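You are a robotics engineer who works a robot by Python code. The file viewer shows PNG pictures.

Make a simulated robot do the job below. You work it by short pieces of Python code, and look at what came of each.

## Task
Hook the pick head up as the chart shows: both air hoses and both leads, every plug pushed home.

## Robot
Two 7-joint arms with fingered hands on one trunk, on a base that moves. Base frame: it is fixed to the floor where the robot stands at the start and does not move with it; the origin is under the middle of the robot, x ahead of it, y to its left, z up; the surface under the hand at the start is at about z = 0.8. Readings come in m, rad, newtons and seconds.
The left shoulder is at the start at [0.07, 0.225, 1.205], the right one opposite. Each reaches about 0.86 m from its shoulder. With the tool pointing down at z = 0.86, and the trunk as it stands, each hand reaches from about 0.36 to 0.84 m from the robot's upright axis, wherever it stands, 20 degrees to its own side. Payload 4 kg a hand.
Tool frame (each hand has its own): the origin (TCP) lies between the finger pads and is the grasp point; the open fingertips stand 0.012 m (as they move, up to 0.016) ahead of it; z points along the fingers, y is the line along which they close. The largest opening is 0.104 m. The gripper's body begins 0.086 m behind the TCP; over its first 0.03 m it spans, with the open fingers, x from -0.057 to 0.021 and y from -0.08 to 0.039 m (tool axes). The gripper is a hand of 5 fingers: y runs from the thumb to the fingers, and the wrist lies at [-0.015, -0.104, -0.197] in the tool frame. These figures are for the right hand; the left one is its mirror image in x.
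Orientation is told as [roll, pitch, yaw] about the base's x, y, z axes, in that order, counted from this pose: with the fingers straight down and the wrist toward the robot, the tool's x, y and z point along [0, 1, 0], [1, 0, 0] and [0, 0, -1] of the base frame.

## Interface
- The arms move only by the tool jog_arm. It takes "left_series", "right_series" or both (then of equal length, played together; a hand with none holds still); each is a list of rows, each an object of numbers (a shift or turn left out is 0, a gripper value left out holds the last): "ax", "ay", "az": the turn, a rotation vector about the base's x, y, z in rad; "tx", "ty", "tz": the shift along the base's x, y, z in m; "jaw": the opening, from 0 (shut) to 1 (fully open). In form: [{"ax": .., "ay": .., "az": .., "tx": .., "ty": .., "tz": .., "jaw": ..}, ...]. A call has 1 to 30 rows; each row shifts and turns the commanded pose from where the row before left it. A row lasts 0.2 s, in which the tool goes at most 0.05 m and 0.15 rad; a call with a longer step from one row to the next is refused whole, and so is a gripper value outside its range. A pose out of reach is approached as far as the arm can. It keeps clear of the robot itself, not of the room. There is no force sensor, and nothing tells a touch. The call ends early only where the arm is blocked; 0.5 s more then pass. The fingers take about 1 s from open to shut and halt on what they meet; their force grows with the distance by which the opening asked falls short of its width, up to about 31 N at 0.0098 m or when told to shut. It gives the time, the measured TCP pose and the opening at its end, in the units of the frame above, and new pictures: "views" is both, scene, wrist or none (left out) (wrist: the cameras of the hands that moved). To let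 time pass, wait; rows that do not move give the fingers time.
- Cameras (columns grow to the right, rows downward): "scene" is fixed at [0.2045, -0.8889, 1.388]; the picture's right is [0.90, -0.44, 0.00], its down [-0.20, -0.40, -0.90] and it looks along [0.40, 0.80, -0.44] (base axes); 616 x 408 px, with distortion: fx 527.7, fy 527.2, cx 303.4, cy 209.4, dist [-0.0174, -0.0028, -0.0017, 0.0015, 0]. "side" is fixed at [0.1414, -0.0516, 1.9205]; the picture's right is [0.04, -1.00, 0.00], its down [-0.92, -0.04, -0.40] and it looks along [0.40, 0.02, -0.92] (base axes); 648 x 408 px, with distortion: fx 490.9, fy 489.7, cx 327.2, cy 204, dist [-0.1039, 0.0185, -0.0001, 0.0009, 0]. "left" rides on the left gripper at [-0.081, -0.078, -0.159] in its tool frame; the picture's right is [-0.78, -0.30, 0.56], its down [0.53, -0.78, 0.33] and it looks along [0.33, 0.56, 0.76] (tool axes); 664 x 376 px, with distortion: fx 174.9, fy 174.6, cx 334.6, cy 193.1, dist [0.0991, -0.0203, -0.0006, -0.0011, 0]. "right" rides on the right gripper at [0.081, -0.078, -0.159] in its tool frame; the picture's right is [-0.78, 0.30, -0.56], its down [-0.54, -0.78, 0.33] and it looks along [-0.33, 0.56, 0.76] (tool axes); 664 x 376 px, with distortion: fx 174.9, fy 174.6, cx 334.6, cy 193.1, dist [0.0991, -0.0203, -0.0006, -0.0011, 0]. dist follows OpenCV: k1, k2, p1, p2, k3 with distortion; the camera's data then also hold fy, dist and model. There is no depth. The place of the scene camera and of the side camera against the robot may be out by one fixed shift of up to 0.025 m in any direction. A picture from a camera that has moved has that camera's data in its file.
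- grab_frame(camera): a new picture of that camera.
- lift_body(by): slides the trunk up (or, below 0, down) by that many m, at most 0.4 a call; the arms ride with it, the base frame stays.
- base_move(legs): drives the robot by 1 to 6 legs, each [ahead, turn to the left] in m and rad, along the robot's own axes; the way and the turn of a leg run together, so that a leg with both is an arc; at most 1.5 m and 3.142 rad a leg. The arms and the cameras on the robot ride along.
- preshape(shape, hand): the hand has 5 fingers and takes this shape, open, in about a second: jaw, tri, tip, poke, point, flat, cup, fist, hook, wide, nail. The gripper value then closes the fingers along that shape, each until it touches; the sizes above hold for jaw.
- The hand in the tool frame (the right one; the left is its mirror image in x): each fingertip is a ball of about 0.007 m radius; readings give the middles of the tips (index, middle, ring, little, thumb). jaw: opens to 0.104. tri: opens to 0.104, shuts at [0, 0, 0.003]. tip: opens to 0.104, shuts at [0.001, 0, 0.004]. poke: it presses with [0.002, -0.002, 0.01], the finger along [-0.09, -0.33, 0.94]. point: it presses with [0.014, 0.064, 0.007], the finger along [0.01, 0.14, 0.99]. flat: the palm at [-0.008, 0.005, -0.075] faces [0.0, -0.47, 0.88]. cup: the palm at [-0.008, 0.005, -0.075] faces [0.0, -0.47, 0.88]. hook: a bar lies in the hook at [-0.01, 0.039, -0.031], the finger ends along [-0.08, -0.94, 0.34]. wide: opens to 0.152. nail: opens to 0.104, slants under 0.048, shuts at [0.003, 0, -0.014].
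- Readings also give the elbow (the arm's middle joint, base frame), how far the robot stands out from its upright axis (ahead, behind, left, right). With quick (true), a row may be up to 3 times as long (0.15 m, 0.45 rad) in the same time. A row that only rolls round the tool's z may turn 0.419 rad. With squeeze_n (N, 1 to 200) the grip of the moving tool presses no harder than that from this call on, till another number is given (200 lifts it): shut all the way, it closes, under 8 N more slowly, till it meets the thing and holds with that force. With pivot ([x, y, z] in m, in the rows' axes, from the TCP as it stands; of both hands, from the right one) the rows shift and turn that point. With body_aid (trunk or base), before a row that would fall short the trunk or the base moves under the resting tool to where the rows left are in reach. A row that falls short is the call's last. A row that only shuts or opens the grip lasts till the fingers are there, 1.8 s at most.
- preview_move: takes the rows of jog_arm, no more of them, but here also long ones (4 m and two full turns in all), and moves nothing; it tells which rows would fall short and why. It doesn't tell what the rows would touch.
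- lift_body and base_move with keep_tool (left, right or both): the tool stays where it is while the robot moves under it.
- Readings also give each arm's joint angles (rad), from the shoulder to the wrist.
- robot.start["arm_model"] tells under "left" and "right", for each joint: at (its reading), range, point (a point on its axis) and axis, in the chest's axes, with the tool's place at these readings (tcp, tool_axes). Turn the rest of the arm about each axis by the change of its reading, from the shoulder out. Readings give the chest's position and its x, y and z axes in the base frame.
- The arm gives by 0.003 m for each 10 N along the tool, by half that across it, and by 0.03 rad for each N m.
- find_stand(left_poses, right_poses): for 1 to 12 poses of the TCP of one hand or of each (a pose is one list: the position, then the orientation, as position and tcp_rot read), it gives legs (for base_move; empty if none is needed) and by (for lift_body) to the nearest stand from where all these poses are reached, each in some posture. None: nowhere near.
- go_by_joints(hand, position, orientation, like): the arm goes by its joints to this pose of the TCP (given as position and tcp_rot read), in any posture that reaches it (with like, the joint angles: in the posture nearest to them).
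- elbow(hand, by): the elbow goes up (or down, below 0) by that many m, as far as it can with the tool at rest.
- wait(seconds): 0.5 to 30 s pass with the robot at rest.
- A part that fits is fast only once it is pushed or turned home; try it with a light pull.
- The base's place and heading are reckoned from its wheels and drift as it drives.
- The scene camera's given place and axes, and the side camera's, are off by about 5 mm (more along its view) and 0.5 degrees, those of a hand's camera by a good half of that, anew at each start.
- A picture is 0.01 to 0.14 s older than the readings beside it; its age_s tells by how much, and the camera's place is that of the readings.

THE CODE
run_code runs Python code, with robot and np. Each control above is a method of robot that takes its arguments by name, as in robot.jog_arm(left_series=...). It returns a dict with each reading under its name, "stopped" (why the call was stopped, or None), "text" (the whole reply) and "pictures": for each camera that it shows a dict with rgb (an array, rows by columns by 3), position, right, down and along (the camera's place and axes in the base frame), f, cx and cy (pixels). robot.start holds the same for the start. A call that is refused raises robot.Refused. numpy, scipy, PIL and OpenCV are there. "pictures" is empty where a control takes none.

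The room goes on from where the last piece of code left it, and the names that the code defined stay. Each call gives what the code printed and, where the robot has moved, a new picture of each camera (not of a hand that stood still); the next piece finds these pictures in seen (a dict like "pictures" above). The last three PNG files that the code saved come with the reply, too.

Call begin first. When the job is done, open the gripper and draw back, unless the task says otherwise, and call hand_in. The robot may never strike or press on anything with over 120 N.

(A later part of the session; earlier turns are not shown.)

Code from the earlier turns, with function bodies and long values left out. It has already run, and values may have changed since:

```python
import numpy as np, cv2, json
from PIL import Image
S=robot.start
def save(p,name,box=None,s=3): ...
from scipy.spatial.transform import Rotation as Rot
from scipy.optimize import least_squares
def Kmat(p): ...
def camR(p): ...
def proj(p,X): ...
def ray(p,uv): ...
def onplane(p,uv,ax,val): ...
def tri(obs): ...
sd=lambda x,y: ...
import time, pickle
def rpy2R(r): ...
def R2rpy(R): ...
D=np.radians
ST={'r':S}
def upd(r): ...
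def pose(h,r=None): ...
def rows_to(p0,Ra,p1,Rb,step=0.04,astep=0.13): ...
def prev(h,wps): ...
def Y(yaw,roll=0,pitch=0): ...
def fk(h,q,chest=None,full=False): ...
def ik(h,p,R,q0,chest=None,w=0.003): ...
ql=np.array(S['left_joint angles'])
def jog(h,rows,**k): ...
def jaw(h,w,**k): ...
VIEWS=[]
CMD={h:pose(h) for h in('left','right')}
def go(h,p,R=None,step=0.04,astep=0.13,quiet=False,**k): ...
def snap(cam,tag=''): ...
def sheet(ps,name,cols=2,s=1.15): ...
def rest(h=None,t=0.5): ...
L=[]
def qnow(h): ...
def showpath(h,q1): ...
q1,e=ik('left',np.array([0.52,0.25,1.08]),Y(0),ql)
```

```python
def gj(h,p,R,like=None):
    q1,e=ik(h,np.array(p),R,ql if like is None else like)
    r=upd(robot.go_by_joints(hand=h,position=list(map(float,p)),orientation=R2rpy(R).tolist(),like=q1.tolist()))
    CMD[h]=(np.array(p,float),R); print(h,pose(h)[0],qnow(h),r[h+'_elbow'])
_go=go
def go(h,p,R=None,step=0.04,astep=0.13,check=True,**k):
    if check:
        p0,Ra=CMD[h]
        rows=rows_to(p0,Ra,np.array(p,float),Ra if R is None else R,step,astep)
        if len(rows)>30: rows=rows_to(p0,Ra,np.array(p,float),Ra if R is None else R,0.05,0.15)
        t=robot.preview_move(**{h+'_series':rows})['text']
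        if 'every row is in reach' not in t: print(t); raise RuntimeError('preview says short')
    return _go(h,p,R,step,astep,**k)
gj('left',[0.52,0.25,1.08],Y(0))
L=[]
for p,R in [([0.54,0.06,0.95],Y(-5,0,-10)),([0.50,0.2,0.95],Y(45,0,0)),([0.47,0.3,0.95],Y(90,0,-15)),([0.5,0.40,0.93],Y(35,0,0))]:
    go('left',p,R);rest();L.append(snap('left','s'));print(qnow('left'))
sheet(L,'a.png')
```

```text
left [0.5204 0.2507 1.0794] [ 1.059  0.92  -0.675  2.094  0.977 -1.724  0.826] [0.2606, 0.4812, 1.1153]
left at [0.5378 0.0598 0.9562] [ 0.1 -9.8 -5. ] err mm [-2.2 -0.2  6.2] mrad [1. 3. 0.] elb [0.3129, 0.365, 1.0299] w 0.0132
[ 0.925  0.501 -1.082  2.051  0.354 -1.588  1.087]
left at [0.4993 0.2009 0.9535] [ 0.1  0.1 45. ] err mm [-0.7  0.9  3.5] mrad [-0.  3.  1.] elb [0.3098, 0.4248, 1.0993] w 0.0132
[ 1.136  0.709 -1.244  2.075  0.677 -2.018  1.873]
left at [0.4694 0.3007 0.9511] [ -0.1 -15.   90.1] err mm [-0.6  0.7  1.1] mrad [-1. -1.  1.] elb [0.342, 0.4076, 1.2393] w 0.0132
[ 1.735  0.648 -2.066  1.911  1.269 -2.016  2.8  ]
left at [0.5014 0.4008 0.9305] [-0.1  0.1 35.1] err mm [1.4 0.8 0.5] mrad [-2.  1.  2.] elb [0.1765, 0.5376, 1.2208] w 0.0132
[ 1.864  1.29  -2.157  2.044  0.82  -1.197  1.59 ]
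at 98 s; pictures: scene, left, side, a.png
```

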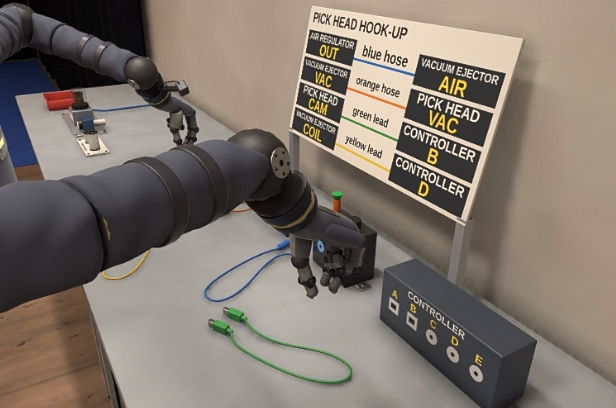

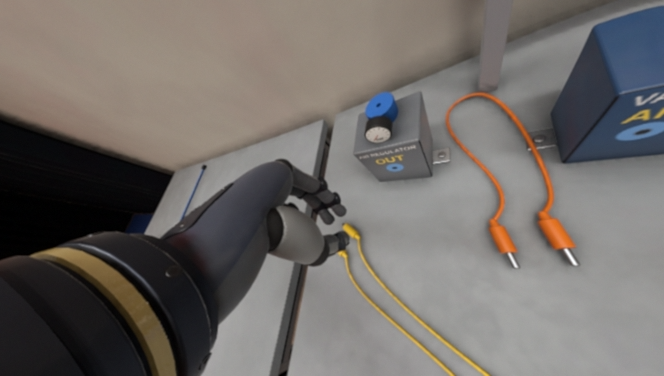

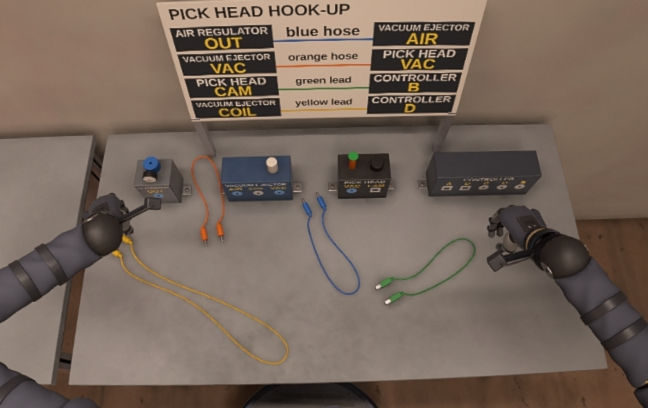

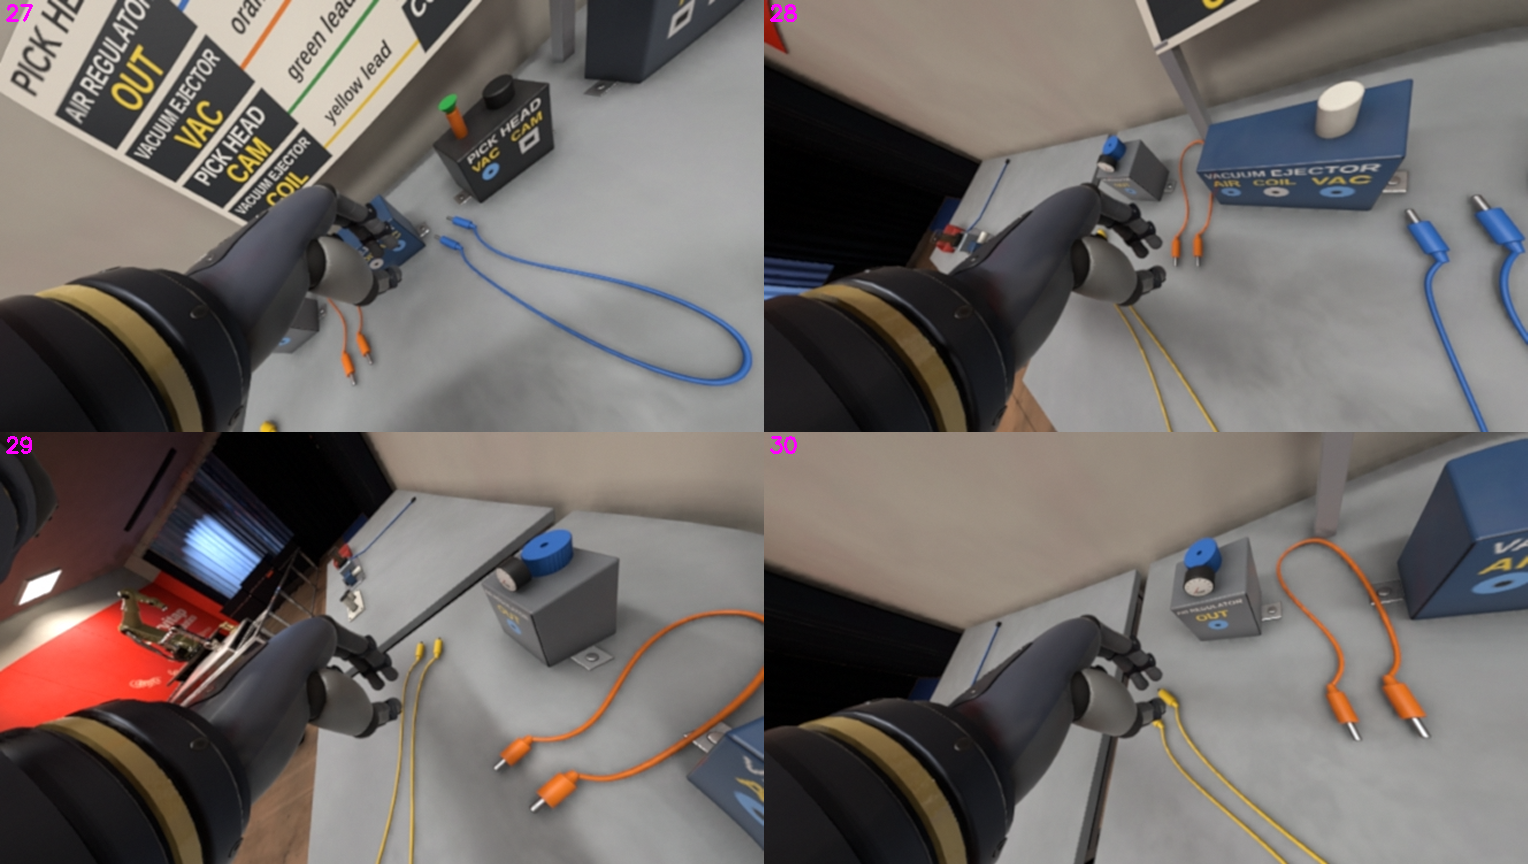

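```python
X,r=tri([(VIEWS[4],np.array([375,297])/2.2),(VIEWS[11],np.array([950-764,583-432])/1.15),(VIEWS[12],np.array([188,1066-864])/1.15),(VIEWS[18],np.array([321,940-864])/1.15),(VIEWS[17],np.array([1070-764,584-432])/1.15)]);print(X,r)
sh=X-np.array([0.6373,-0.0882,0.8603]);print(sh)
SK={'OUT':[0.6055,0.3747,0.859],'AIR':[0.6189,0.1851,0.8583],'COIL':[0.6223,0.1339,0.8592],'EVAC':[0.6259,0.0831,0.8596],'PVAC':[0.6373,-0.0882,0.8603],'CAM':[0.6411,-0.1444,0.8588],'D':[0.6626,-0.4512,0.86],'E':[0.6655,-0.4965,0.8606]}
SK={k:np.array(v)+sh for k,v in SK.items()}
dd=SK['E']-SK['D'];dd[2]=0
for i,k in enumerate('CBA'): SK[k]=SK['D']-dd*(i+1)
ANG=D(3.95)
def axes(a=None):
    a=ANG if a is None else a
    return np.array([np.cos(a),np.sin(a),0]),np.array([np.sin(a),-np.cos(a),0]),np.array([0,0,1.])
def warp(p,c,u,v,hw,hh,res):
    xs=np.arange(-round(hw/res),round(hw/res)+1)*res;ys=np.arange(-round(hh/res),round(hh/res)+1)*res
    G=c+xs[None,:,None]*u-ys[:,None,None]*v
    uv=fproj(p,G.reshape(-1,3)).reshape(len(ys),len(xs),2).astype(np.float32)
    return cv2.remap(p['rgb'],uv[...,0],uv[...,1],cv2.INTER_CUBIC,borderValue=(255,0,255))
def fproj(p,X):
    Xc=(np.atleast_2d(X)-p['position'])@camR(p).T
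    z=np.where(Xc[:,2]>1e-3,Xc[:,2],1e-3);x=Xc[:,0]/z;y=Xc[:,1]/z;k1,k2,p1,p2,k3=p['dist']
    r2=x*x+y*y;g=1+k1*r2+k2*r2*r2
    out=np.c_[p['f']*(x*g+2*p1*x*y+p2*(r2+2*x*x))+p['cx'],p['fy']*(y*g+p1*(r2+2*y*y)+2*p2*x*y)+p['cy']]
    out[(r2>4.6)|(Xc[:,2]<=1e-3)]=-1e4
    return out
CAL={'scene':np.r_[sh,0,0,0],'side':np.r_[sh,0,0,0],'left':np.zeros(6),'right':np.zeros(6)}
def cor(p,cal=None,ex=None):
    c=(cal or CAL)[p['cam']];q=dict(p);Rc=camR(p)
    if p['cam'] in('left','right'): pos=p['position']+Rc.T@c[:3]
    else: pos=p['position']+c[:3]
    Rn=Rot.from_rotvec(c[3:]).as_matrix()@Rc
    if ex is not None:
        pos=pos+ex[:3];Rn=Rot.from_rotvec(ex[3:]).as_matrix()@Rn
    q['position']=pos;q['right'],q['down'],q['along']=Rn
    return q
names=['OUT','AIR','COIL','EVAC','PVAC','CAM','A','B','C','D','E']
n_,u_,z_=axes()
def patches(ids,f=cor):
    rows=[]
    for i in ids:
        p=f(VIEWS[i]);row=[cv2.resize(warp(p,SK[k],u_,z_,0.02,0.02,0.0005),(80,80)) for k in names]
        row=np.hstack(row);cv2.putText(row,str(i),(2,14),0,0.5,(0,255,0),1);rows.append(row)
    return np.vstack(rows)
Image.fromarray(np.hstack([patches(range(0,16)),patches(list(range(16,31))+[30])])).save('a.png')
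```

```text
[ 0.639  -0.0821  0.8484] [ 0.3929  0.6342  0.1506 -0.4293 -0.9236  0.8369  1.3125 -0.687   0.3287  0.1036]
[ 0.0017  0.0061 -0.0119]
at 98 s; pictures: a.png
```

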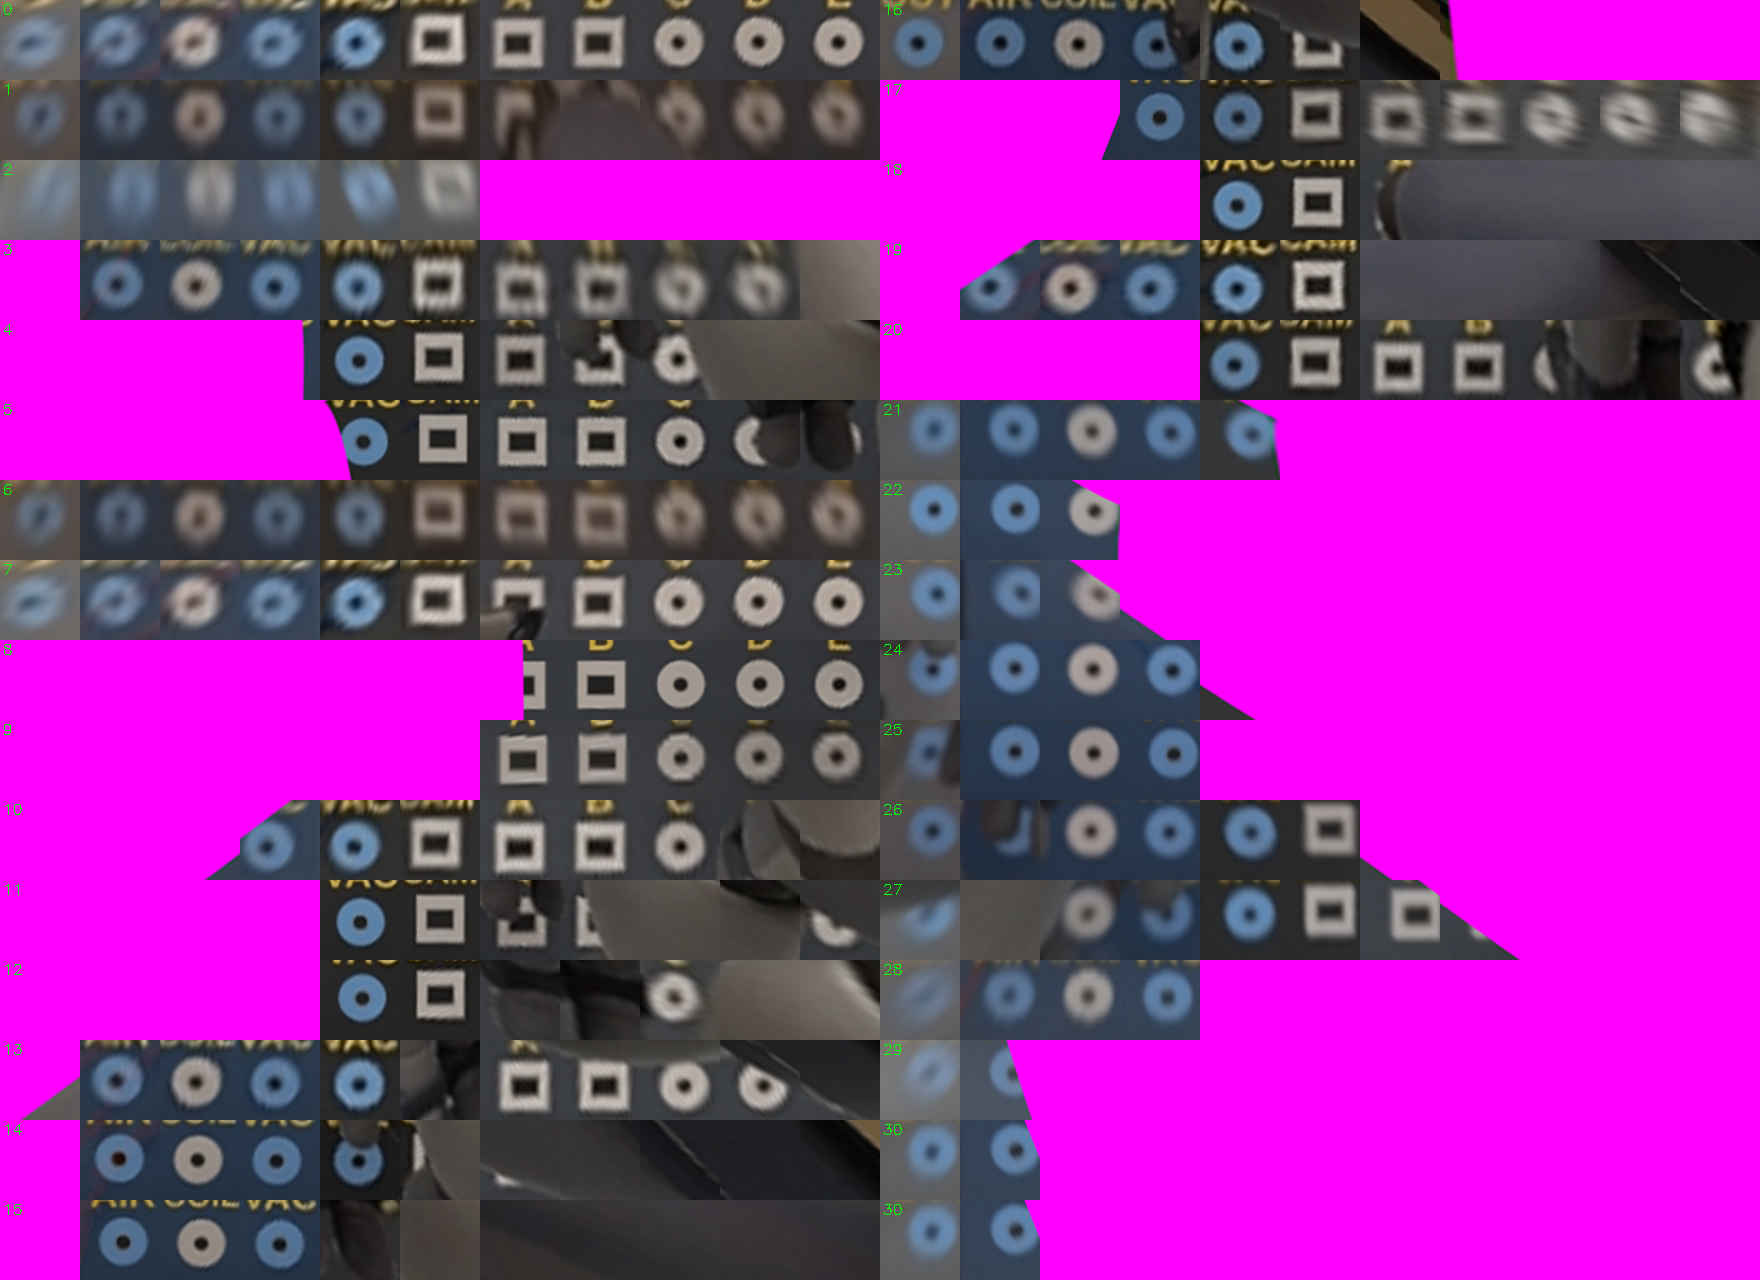

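```python
RESO=0.0004
def templ(k,hw=0.0140,blur=0.0008):
    n=round(hw/RESO);xs=np.arange(-n*4-1.5,n*4+2,1)*RESO/4;Xg,Yg=np.meshgrid(xs,xs)
    if k in('CAM','A','B'): T=((abs(Xg)<0.012)&(abs(Yg)<0.012)&~((abs(Xg)<0.0068)&(abs(Yg)<0.0048)))
    else:
        r=np.hypot(Xg,Yg);T=(r<0.012)&(r>0.0037)
    T=cv2.resize(T.astype(np.float32),(2*n+1,2*n+1),interpolation=cv2.INTER_AREA)
    return cv2.GaussianBlur(T,(0,0),blur/RESO)
def detect(p,k,hw=0.026):
    n_,u_,z_=axes()
    W=warp(p,SK[k],u_,z_,hw,hw,RESO).astype(np.float32)
    g=W[...,2] if k not in('OUT',) else W[...,2]-0.6*W[...,0]
    dist=np.linalg.norm(SK[k]-p['position'])
    T=templ(k,blur=max(0.0005,dist/p['f']*0.5))
    M=cv2.matchTemplate(g,T,cv2.TM_CCOEFF_NORMED);j,i=np.unravel_index(np.argmax(M),M.shape)
    if not(0<i<M.shape[1]-1 and 0<j<M.shape[0]-1): return None,0,None
    di=0.5*(M[j,i-1]-M[j,i+1])/(M[j,i-1]-2*M[j,i]+M[j,i+1]);dj=0.5*(M[j-1,i]-M[j+1,i])/(M[j-1,i]-2*M[j,i]+M[j+1,i])
    c=(M.shape[0]-1)/2;du=(i+di-c)*RESO;dv=-(j+dj-c)*RESO
    X=SK[k]+du*u_+dv*z_
    cs=fproj(p,np.array([X+a*0.014*u_+b*0.014*z_ for a in(-1,1) for b in(-1,1)]))
    H,Wd=p['rgb'].shape[:2]
    if cs.min()<0 or cs[:,0].max()>Wd-1 or cs[:,1].max()>H-1: return None,0,None
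    return fproj(p,X)[0],M[j,i],(du,dv)
bad={(1,'A'),(1,'B'),(1,'C'),(4,'B'),(4,'C'),(5,'D'),(7,'A'),(11,'A'),(13,'D'),(14,'PVAC'),(16,'EVAC'),(16,'CAM'),(20,'E'),(24,'OUT'),(25,'OUT'),(26,'AIR'),(27,'EVAC'),(27,'OUT'),(11,'E')}
def getobs(ids,f=cor,thr=0.8):
    O=[]
    for i in ids:
        p=f(VIEWS[i]);s=''
        for k in names:
            if (i,k) in bad: continue
            uv,sc,d=detect(p,k)
            if uv is not None and sc>thr: O.append((i,k,uv));s+=f' {k}:{sc:.2f}'
        print(i,p['cam'],s)
    return O
OBS=getobs(range(31),thr=0.72)
```

```text
0 scene  OUT:0.84 AIR:0.94 COIL:0.96 EVAC:0.95 PVAC:0.97 CAM:0.94 A:0.95 B:0.96 C:0.98 D:0.97 E:0.98
1 side  OUT:0.86 AIR:0.91 COIL:0.94 EVAC:0.94 PVAC:0.94 CAM:0.96 D:0.93 E:0.94
2 left  OUT:0.76 AIR:0.85 COIL:0.87 EVAC:0.86 PVAC:0.87 CAM:0.75
3 right  AIR:0.96 COIL:0.94 EVAC:0.96 PVAC:0.98 CAM:0.98 A:0.95 B:0.92 C:0.96 D:0.91
4 right  PVAC:0.99 CAM:0.98 A:0.97
5 right  CAM:0.98 A:0.97 B:0.98 C:0.98
6 side  OUT:0.86 AIR:0.91 COIL:0.94 EVAC:0.94 PVAC:0.94 CAM:0.96 A:0.86 B:0.94 C:0.93 D:0.93 E:0.94
7 scene  OUT:0.84 AIR:0.94 COIL:0.96 EVAC:0.95 PVAC:0.97 CAM:0.94 B:0.95 C:0.98 D:0.97 E:0.98
8 right  B:0.96 C:0.98 D:0.98 E:0.98
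9 right  A:0.96 B:0.96 C:0.97 D:0.98 E:0.97
10 right  PVAC:0.98 CAM:0.98 A:0.96 B:0.96 C:0.98
11 right  PVAC:0.99 CAM:0.99
12 right  PVAC:0.99 CAM:0.99 C:0.97
13 right  AIR:0.96 COIL:0.94 EVAC:0.97 PVAC:0.99 A:0.96 B:0.96 C:0.97
14 right  AIR:0.94 COIL:0.94 EVAC:0.96
15 right  AIR:0.96 COIL:0.95 EVAC:0.96
16 right  OUT:0.98 AIR:0.97 COIL:0.96 PVAC:0.99
17 right  EVAC:0.96 PVAC:0.99 CAM:0.98 A:0.92 B:0.91 C:0.93 D:0.91 E:0.86
18 right  PVAC:0.99 CAM:0.98
19 right  COIL:0.93 EVAC:0.96 PVAC:0.99 CAM:0.98
20 right  PVAC:0.99 CAM:0.98 A:0.96 B:0.96
21 left  OUT:0.93 AIR:0.98 COIL:0.98 EVAC:0.97
22 left  OUT:0.98 AIR:0.97
23 left  OUT:0.96 AIR:0.96
24 left  AIR:0.98 COIL:0.96 EVAC:0.97
25 left  AIR:0.97 COIL:0.96 EVAC:0.96
26 left  OUT:0.97 COIL:0.97 EVAC:0.98 PVAC:0.97 CAM:0.98
27 left  COIL:0.95 PVAC:0.97 CAM:0.97
28 left  OUT:0.80 AIR:0.94 COIL:0.96 EVAC:0.96
29 left  OUT:0.84
30 left  OUT:0.93
at 98 s; pictures: none, as the robot has not moved
```

```python
OBS=[o for o in OBS if o[0]!=2]
def bundle(OBS,sp=0.0007,sr=0.003,pts=None):
    global CAL,EX
    ids=sorted({o[0] for o in OBS if VIEWS[o[0]]['cam'] in('left','right')})
    cams=['scene','side','left','right'];pn=sorted({o[1] for o in OBS})
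    x0=np.r_[np.concatenate([CAL[c] for c in cams]),np.concatenate([SK[k] for k in pn]),np.zeros(6*len(ids)),sh]
    byv={}
    for i,k,uv in OBS: byv.setdefault(i,[]).append((k,uv))
    def unp(x):
        cal={c:x[6*j:6*j+6] for j,c in enumerate(cams)};o=24
        P={k:x[o+3*j:o+3*j+3] for j,k in enumerate(pn)};o+=3*len(pn)
        ex={i:x[o+6*j:o+6*j+6] for j,i in enumerate(ids)}
        return cal,P,ex,x[-3:]
    def f(x):
        cal,P,ex,s=unp(x);r=[]
        for i,l in byv.items():
            q=corx(VIEWS[i],cal,ex.get(i));r.append((fproj(q,np.array([P[k] for k,_ in l]))-np.array([uv for _,uv in l])).ravel()/0.15)
        for c in cams[:2]: r+= [(cal[c][:3]-s)/0.005,cal[c][3:]/0.009]
        for c in cams[2:]: r+= [cal[c][:3]/0.003,cal[c][3:]/0.005]
        for i in ids: r+=[ex[i][:3]/sp,ex[i][3:]/sr]
        r.append(s/0.02)
        return np.concatenate(r)
    r=least_squares(f,x0,x_scale=0.001,loss='soft_l1',f_scale=2)
    cal,P,ex,s=unp(r.x);CAL=cal;SK.update(P);EX=ex
    print('px rms',np.sqrt(np.mean((r.fun[:2*len(OBS)]*0.15)**2)))
    cov=np.linalg.inv(r.jac.T@r.jac);sd_=np.sqrt(np.diag(cov))
    for j,c in enumerate(cams): print(c,(cal[c]*1000).round(1),(sd_[6*j:6*j+6]*1000).round(1))
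    for j,k in enumerate(pn): print(k,P[k],(sd_[24+3*j:27+3*j]*1000).round(2))
    E=np.array([ex[i] for i in ids]);print('ex rms',(np.sqrt((E**2).mean(0))*1000).round(2))
    return r
def corx(p,cal=None,ex=None):
    q=cor(p,cal)
    if ex is not None:
        t=p['tcp'][0] if 'tcp' in p else np.array(S[p['cam']+'_position'])
        dR=Rot.from_rotvec(ex[3:]).as_matrix()
        q['position']=t+ex[:3]+dR@(q['position']-t)
        q['right'],q['down'],q['along']=np.array([q['right'],q['down'],q['along']])@dR.T
    return q
t0=time.time();r=bundle(OBS);print(time.time()-t0)
for i in EX: print(i,(EX[i]*1000).round(1))
```

```text
px rms 0.03187053562397203
scene [  1.5   3.8 -11.4  -1.3  -1.2  -0.8] [4.9 1.4 4.6 4.1 3.6 6. ]
side [  2.2   7.4 -13.6   0.3  -4.7  -1.5] [6.2 2.7 3.1 5.9 2.1 0.9]
left [ 0.8  0.8  1.4  1.1  0.9 -1.1] [1.  1.  0.8 2.4 2.4 1.6]
right [ 4.6  0.3 -1.5  1.7 -2.1 -0.7] [0.8 0.8 0.7 1.7 1.7 1.3]
A [ 0.6539 -0.3137  0.8506] [0.59 0.55 1.06]
AIR [0.6196 0.1853 0.8509] [0.44 0.51 1.07]
B [ 0.657  -0.3586  0.8505] [0.62 0.55 1.08]
C [ 0.6601 -0.4035  0.8505] [0.66 0.57 1.1 ]
CAM [ 0.6423 -0.142   0.8505] [0.46 0.54 1.04]
COIL [0.6231 0.1353 0.8509] [0.42 0.51 1.06]
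D [ 0.6632 -0.4484  0.8505] [0.72 0.61 1.12]
E [ 0.6662 -0.4933  0.8506] [0.78 0.66 1.16]
EVAC [0.6265 0.0854 0.8508] [0.42 0.51 1.05]
OUT [0.6066 0.3743 0.851 ] [0.5  0.56 1.14]
PVAC [ 0.6384 -0.086   0.8506] [0.44 0.53 1.04]
ex rms [0.35 0.33 0.43 1.15 0.97 0.94]
26.92596697807312
3 [-0.1 -0.   0.3 -0.4 -0.9  1. ]
4 [ 0.1 -0.1 -0.6 -0.1  1.3 -0.9]
5 [-0.3  0.4  0.4  0.9 -0.5  2.4]
8 [ 0.5  0.2  0.9  1.6 -1.4 -0.3]
9 [-0.1  0.1 -0.4  0.6  0.8 -0.8]
10 [-0.3  0.1 -0.4 -0.3  1.4  0.1]
11 [ 0.1  0.2  0.2  0.4 -0.4 -0.1]
12 [-0.2  0.3 -0.1 -0.   0.4 -0. ]
13 [ 0.   0.  -0.8 -1.2  1.7  1.2]
14 [ 0.  -0.6 -0.4 -1.   0.5 -1.4]
15 [ 0.7 -0.1  1.   0.8 -2.  -0.4]
16 [-0.5 -0.6  0.7 -1.2 -0.7  0. ]
17 [ 0.3 -0.5 -0.5 -1.2  1.  -0.4]
18 [-0.  -0.1  0.   0.3 -0.1 -0.4]
19 [-0.2  0.1  0.   3.2  0.2  0.4]
20 [-0.3 -0.6  0.2 -1.7  0.1  0.5]
21 [-0.5  0.2  0.  -1.2  1.2  0.3]
22 [-0.3 -0.3 -0.4 -0.6  1.   0.5]
23 [ 0.4 -0.1  0.4 -0.9 -1.   0.6]
24 [-0.2 -0.  -0.4  1.8  0.9 -0.5]
25 [ 0.4  0.9 -0.2  2.2 -0.   2.5]
26 [-0.7  0.4  0.  -0.1  0.7 -0.7]
27 [ 0.3 -0.1 -0.1  0.8 -0.2 -0.8]
28 [ 0.7  0.1  0.2 -0.  -1.7 -1.2]
29 [ 0.   0.2  0.1  0.5 -0.4  0.4]
30 [ 0.2 -0.1  0.1 -0.1 -0.4 -0. ]
at 98 s; pictures: none, as the robot has not moved
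```

```python
ANG=np.arctan2(SK['E'][0]-SK['OUT'][0],SK['OUT'][1]-SK['E'][1]);n_,u_,z_=axes();print(np.degrees(ANG))
def V(i): return corx(VIEWS[i],None,EX.get(i))
def gridimg(p,c,u,v,hw,hh,res,tick=0.01,lab=None):
    W=warp(p,np.array(c,float),np.array(u,float),np.array(v,float),hw,hh,res).copy();H,Wd=W.shape[:2];cx,cy=Wd//2,H//2
    for a in range(-int(hw/tick),int(hw/tick)+1):
        x=int(round(cx+a*tick/res));cv2.putText(W,str(round(a*tick*1000)),(x-8,H-3),0,0.33,(255,255,0),1)
        for b in range(-int(hh/tick),int(hh/tick)+1):
            y=int(round(cy-b*tick/res));cv2.circle(W,(x,y),2 if a==0 and b==0 else 1,(255,0,0) if (a==0 or b==0) else (255,255,255),-1)
            if a==0: cv2.putText(W,str(round(b*tick*1000)),(2,y+4),0,0.33,(255,255,0),1)
    cv2.putText(W,str(p.get('id','')) if lab is None else lab,(25,16),0,0.55,(255,0,255),2)
    return W
sheet([gridimg(V(11),SK['PVAC']+0.028*u_,u_,z_,0.07,0.06,0.00025),gridimg(V(15),SK['COIL'],u_,z_,0.09,0.06,0.00025)],'a.png',2,1)
ex_,ey_=np.array([1.,0,0]),np.array([0,1.,0])
sheet([gridimg(V(i),[0.612,0.006,0.808],-ey_,ex_,0.05,0.04,0.0002) for i in (17,28,14,24,4,27)],'b.png',3,1)
sheet([gridimg(V(i),[0.41,-0.178,0.808],-ey_,ex_,0.05,0.05,0.0002) for i in (18,19,20,13,3,10)],'c.png',3,1)
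```

```text
3.9289535693475344
at 98 s; pictures: a.png, b.png, c.png
```

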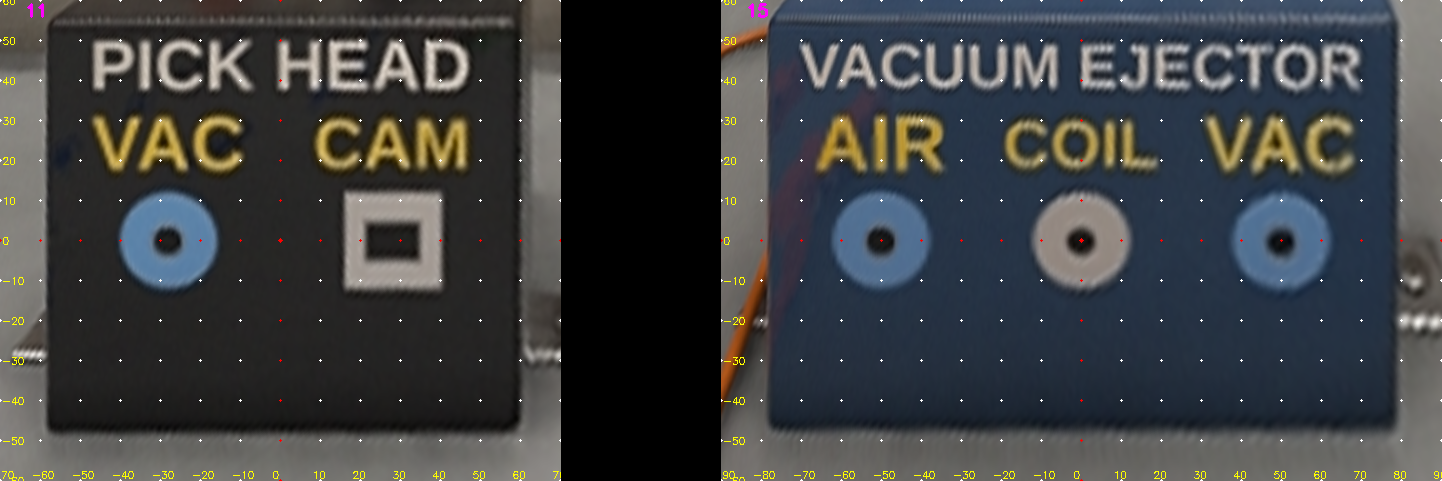

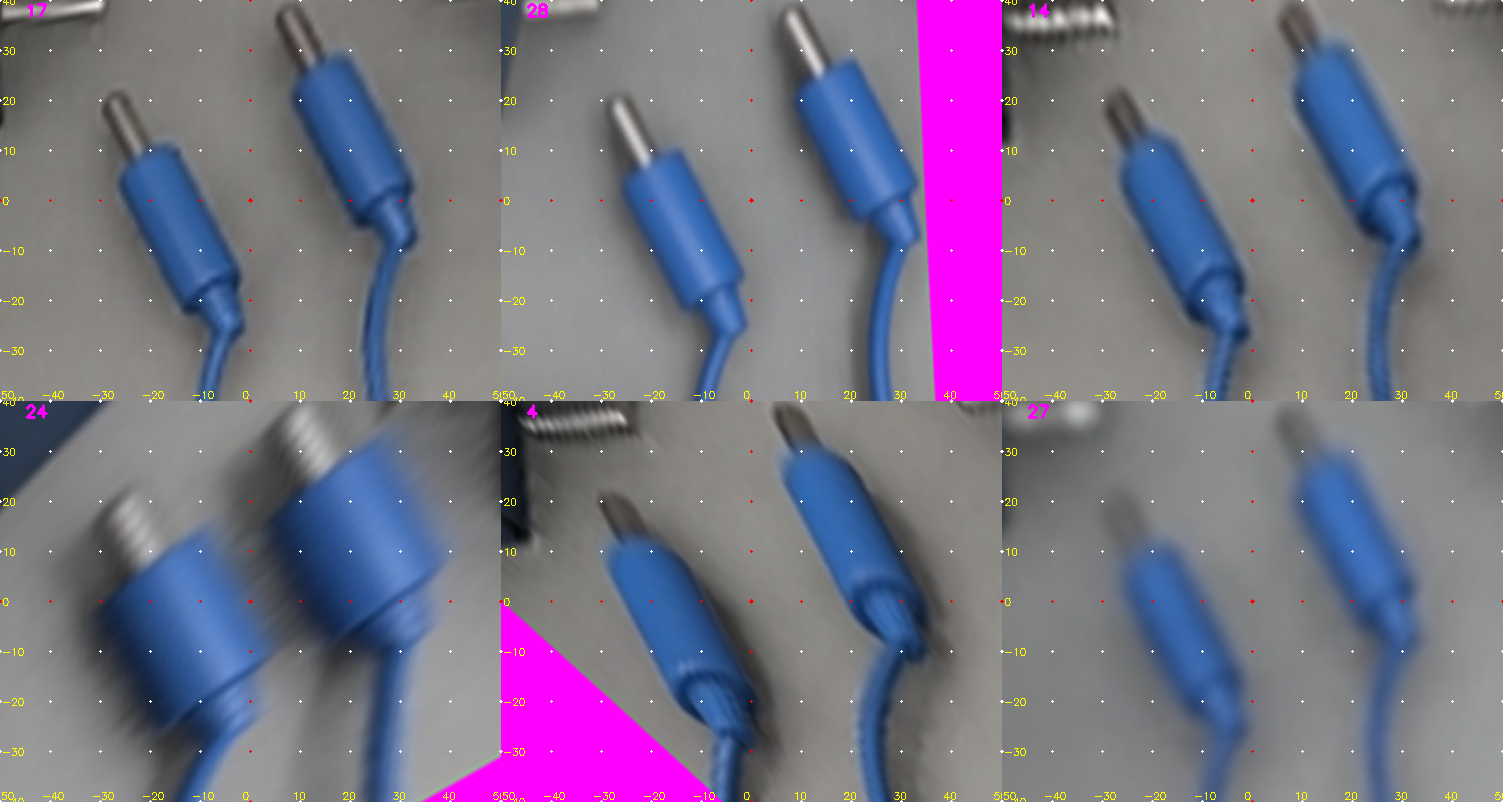

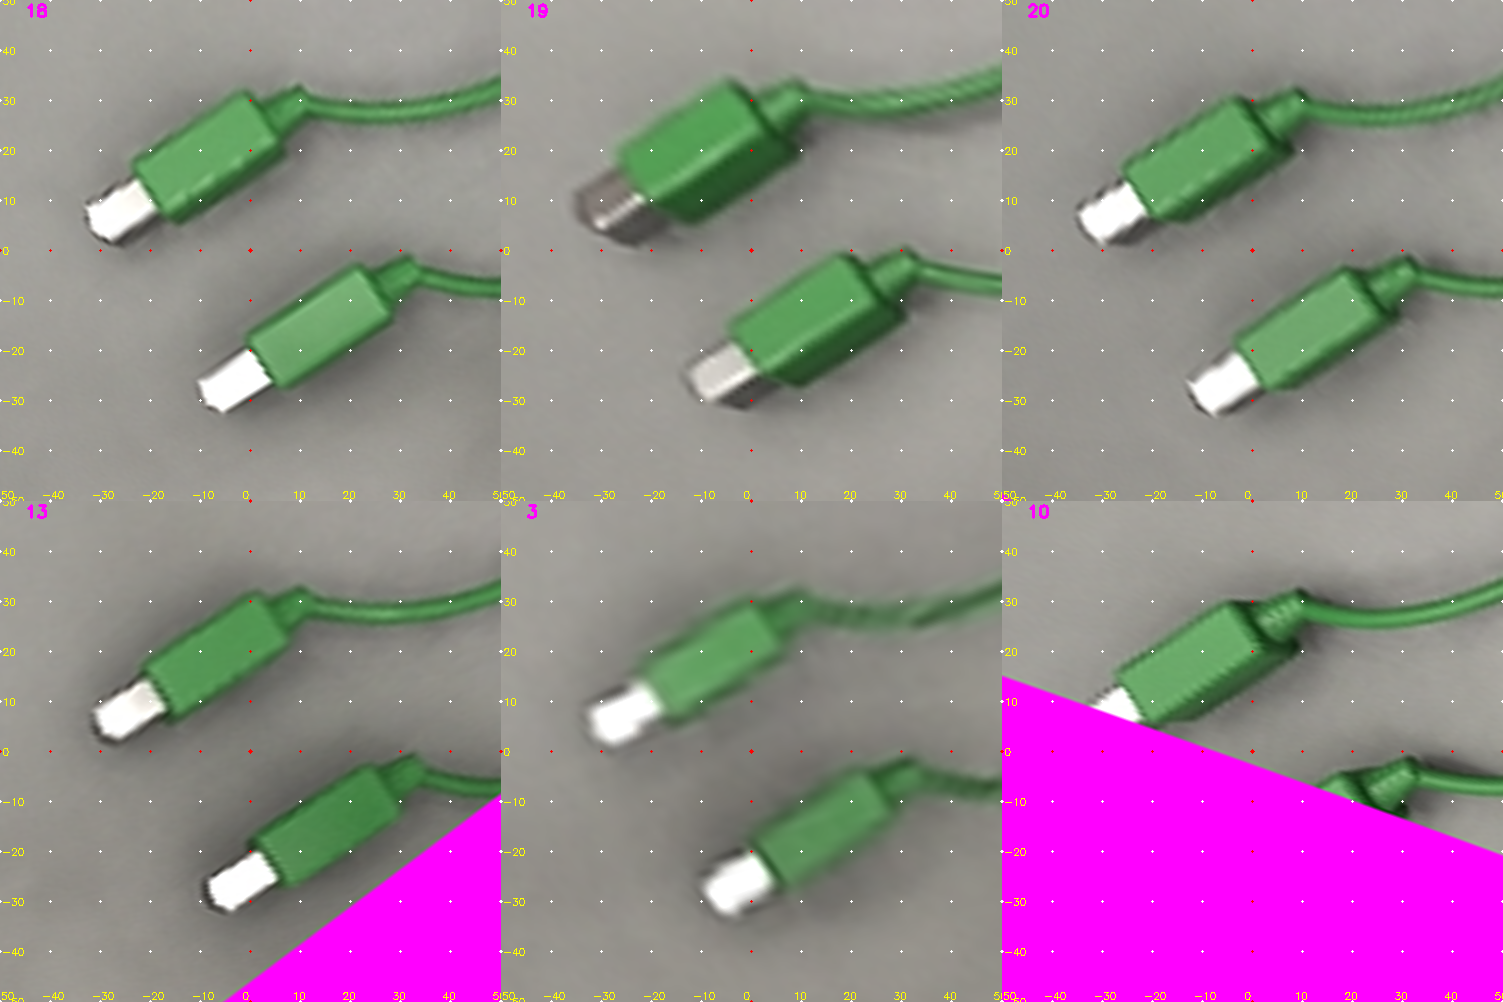

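```python
def look(p,c,hw,hh=None,res=0.0002,up=(0,0,1),tick=0.01):
    # picture seen straight along the ray to c, scale true at c
    c=np.array(c,float);d=c-p['position'];d/=np.linalg.norm(d)
    u=np.cross(d,up);u/=np.linalg.norm(u);v=np.cross(u,d)
    W=gridimg(p,c,u,v,hw,hh or hw,res,tick);return W
for i in (19,10,20,13,18,4):
    d=V(i)['position']-[0.41,-0.178,0.808];print(i,d,np.degrees(np.arctan2(d[2],np.hypot(*d[:2]))))
L=[]
gj('right',[0.48,-0.38,1.0],Y(0))
go('right',[0.50,-0.30,0.90],Y(0,0,-20))
go('right',[0.53,-0.30,0.86],Y(0,0,-20));rest();L.append(snap('right','g'))
go('right',[0.56,-0.20,0.865],Y(20,0,-25));rest();L.append(snap('right','g'))
sheet(L,'a.png')
sheet([look(V(i),[0.41,-0.178,0.808],0.05,0.04) for i in [19,10,4]+[p['id'] for p in L]+[0]],'b.png',3,1)
```

```text
19 [-0.0712 -0.1341  0.2331] 56.92431914954261
10 [ 0.0197 -0.1945  0.3282] 59.21261960232779
20 [-0.0199 -0.1381  0.336 ] 67.45783413441755
13 [-0.0417  0.044   0.2892] 78.16360164477359
18 [-0.0338 -0.0301  0.2344] 79.0688955078739
4 [-0.0287 -0.0416  0.2581] 78.92492106554718
right [ 0.48   -0.3802  0.9977] [ 1.52   1.513 -1.491  2.112  1.19  -1.079  0.695] [0.1103, -0.5546, 1.1864]
right at [ 0.5005 -0.2982  0.8998] [  0.1 -20.2  -0.2] err mm [ 0.5  1.8 -0.2] mrad [ 1. -4. -3.] elb [0.1558, -0.5423, 1.1555] w 0.0118
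right at [ 0.5288 -0.2975  0.8593] [  0.  -20.1  -0.2] err mm [-1.2  2.5 -0.7] mrad [-0. -1. -3.] elb [0.1847, -0.5306, 1.1386] w 0.0118
right at [ 0.5596 -0.1983  0.869 ] [  0.2 -25.   19.9] err mm [-0.4  1.7  4. ] mrad [ 3.  0. -1.] elb [0.2262, -0.5033, 1.1251] w 0.0118
at 105 s; pictures: scene, right, side, a.png, b.png
```

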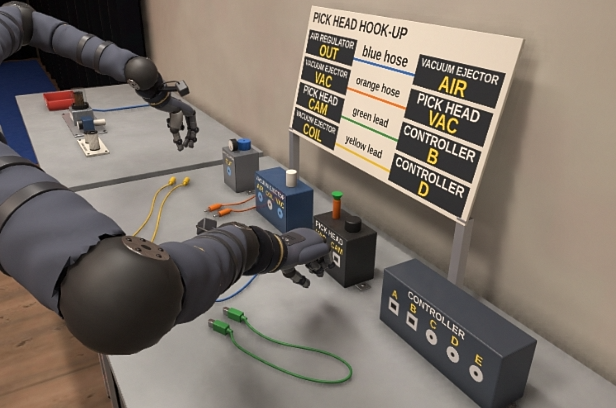

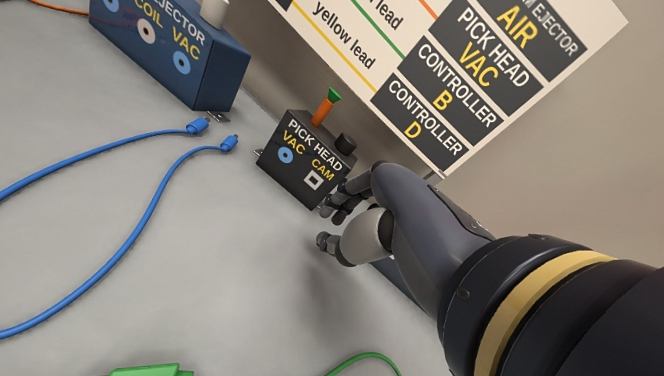

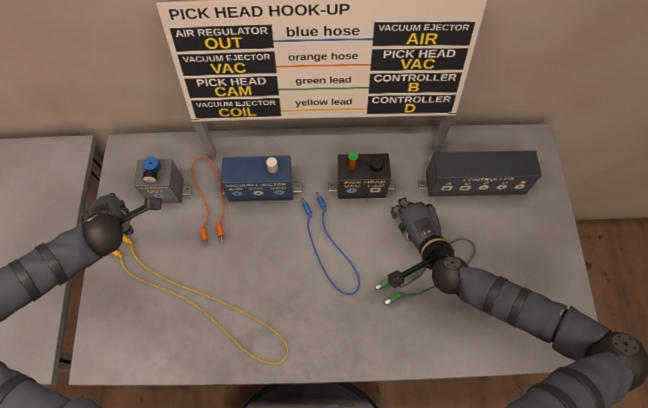

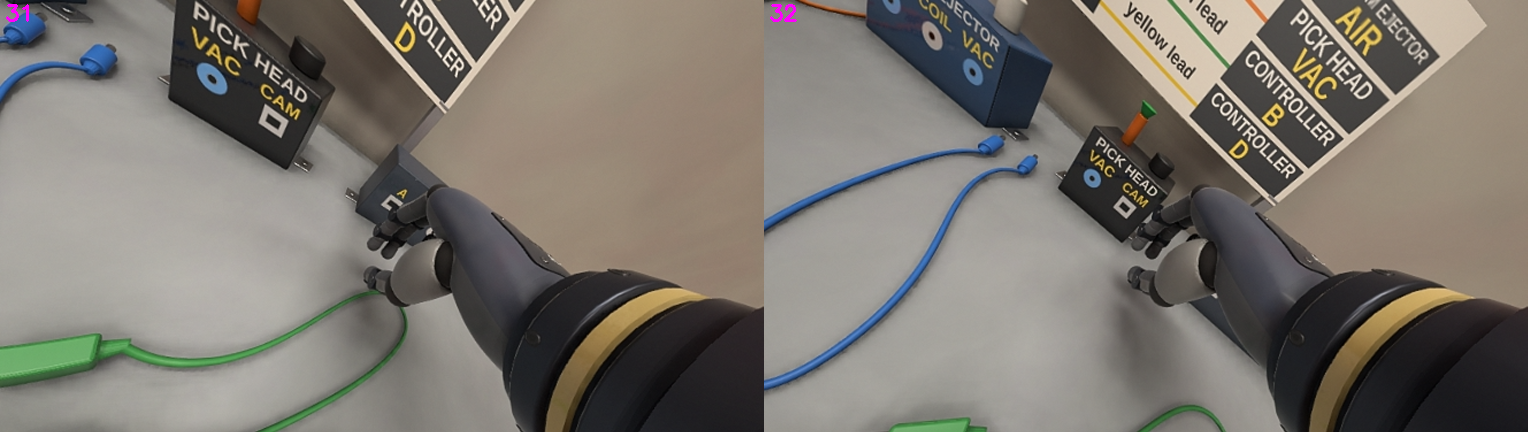

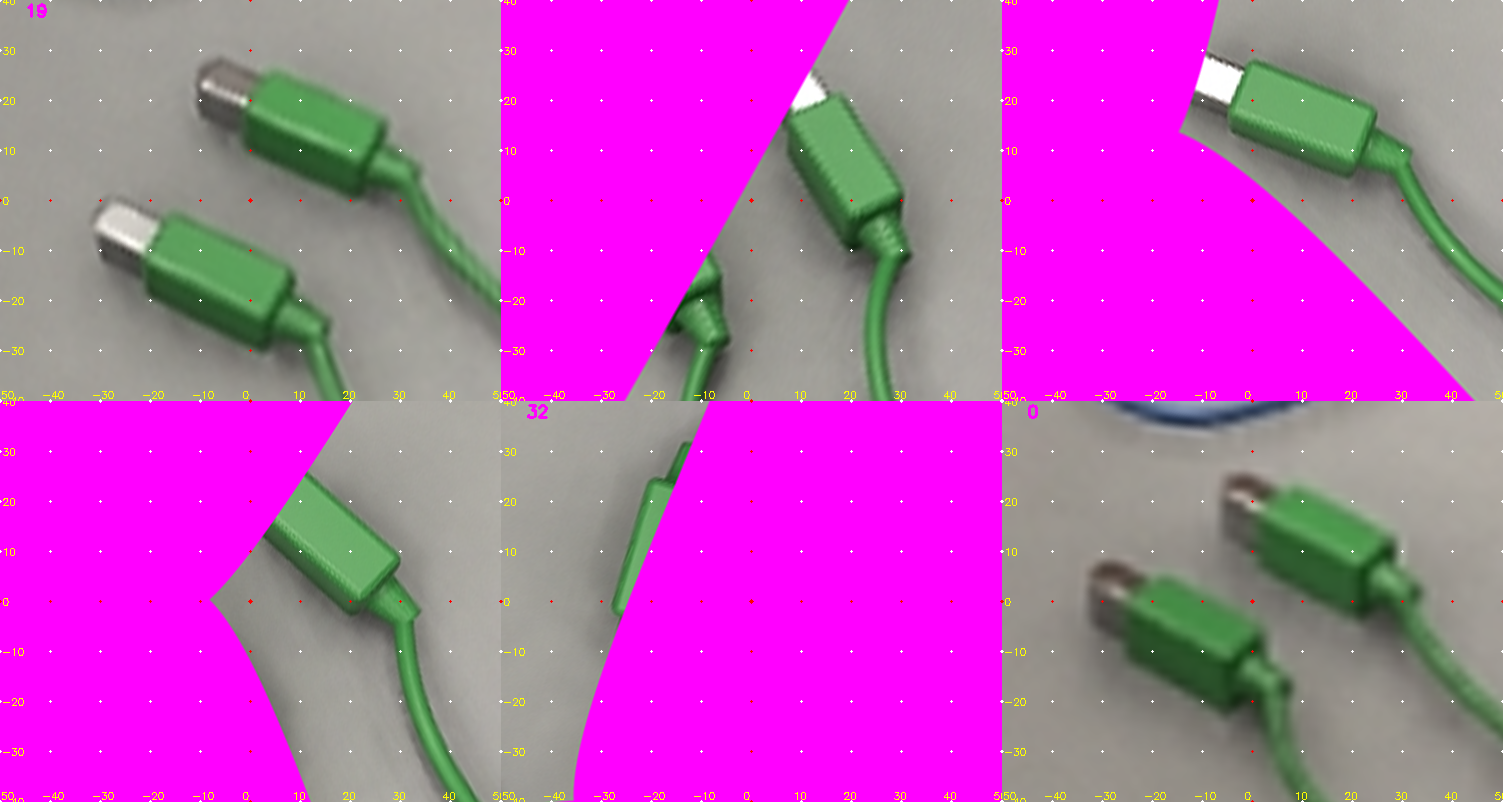

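```python
CAMT={'right':np.array([0.081,-0.078,-0.159]),'left':np.array([-0.081,-0.078,-0.159])}
go('right',[0.5,-0.15,0.93],Y(0,0,-15))
L=[]
for p,R in [([0.40,-0.10,0.88],Y(-45,0,-15)),([0.44,-0.25,0.865],Y(25,0,-25))]:
    print('cam',np.array(p)+R@CAMT['right'],'wrist',np.array(p)+R@[-0.015,-0.104,-0.197])
    go('right',p,R);rest();L.append(snap('right','g'));print(qnow('right'))
sheet(L,'a.png')
sheet([look(V(p['id']),[0.41,-0.178,0.808],0.05,0.04,0.00014) for p in L],'b.png',2,1)
```

```text
right at [ 0.4997 -0.1481  0.9311] [ -0.2 -15.    0.1] err mm [-0.3  1.9  1.1] mrad [-3.  1.  0.] elb [0.2818, -0.4656, 1.1353] w 0.0118
cam [0.3749 0.0396 1.0134] wrist [ 0.2823 -0.0035  1.0434]
right at [ 0.3999 -0.1017  0.8785] [  0.1 -15.1 -45. ] err mm [-0.1 -1.7 -1.5] mrad [-1. -2.  1.] elb [0.3984, -0.2576, 1.1824] w 0.0118
[ 1.545  0.145 -2.126  2.131  0.983 -1.997  2.861]
cam [ 0.2808 -0.2349  0.9761] wrist [ 0.2855 -0.3386  0.9996]
right at [ 0.4403 -0.2493  0.8637] [  0.1 -24.8  24.9] err mm [ 0.3  0.7 -1.3] mrad [ 0.  4. -1.] elb [0.1555, -0.5459, 1.1947] w 0.0118
[ 1.758  1.342 -2.578  2.251 -0.646 -0.56   2.009]
at 111 s; pictures: scene, right, side, a.png, b.png
```

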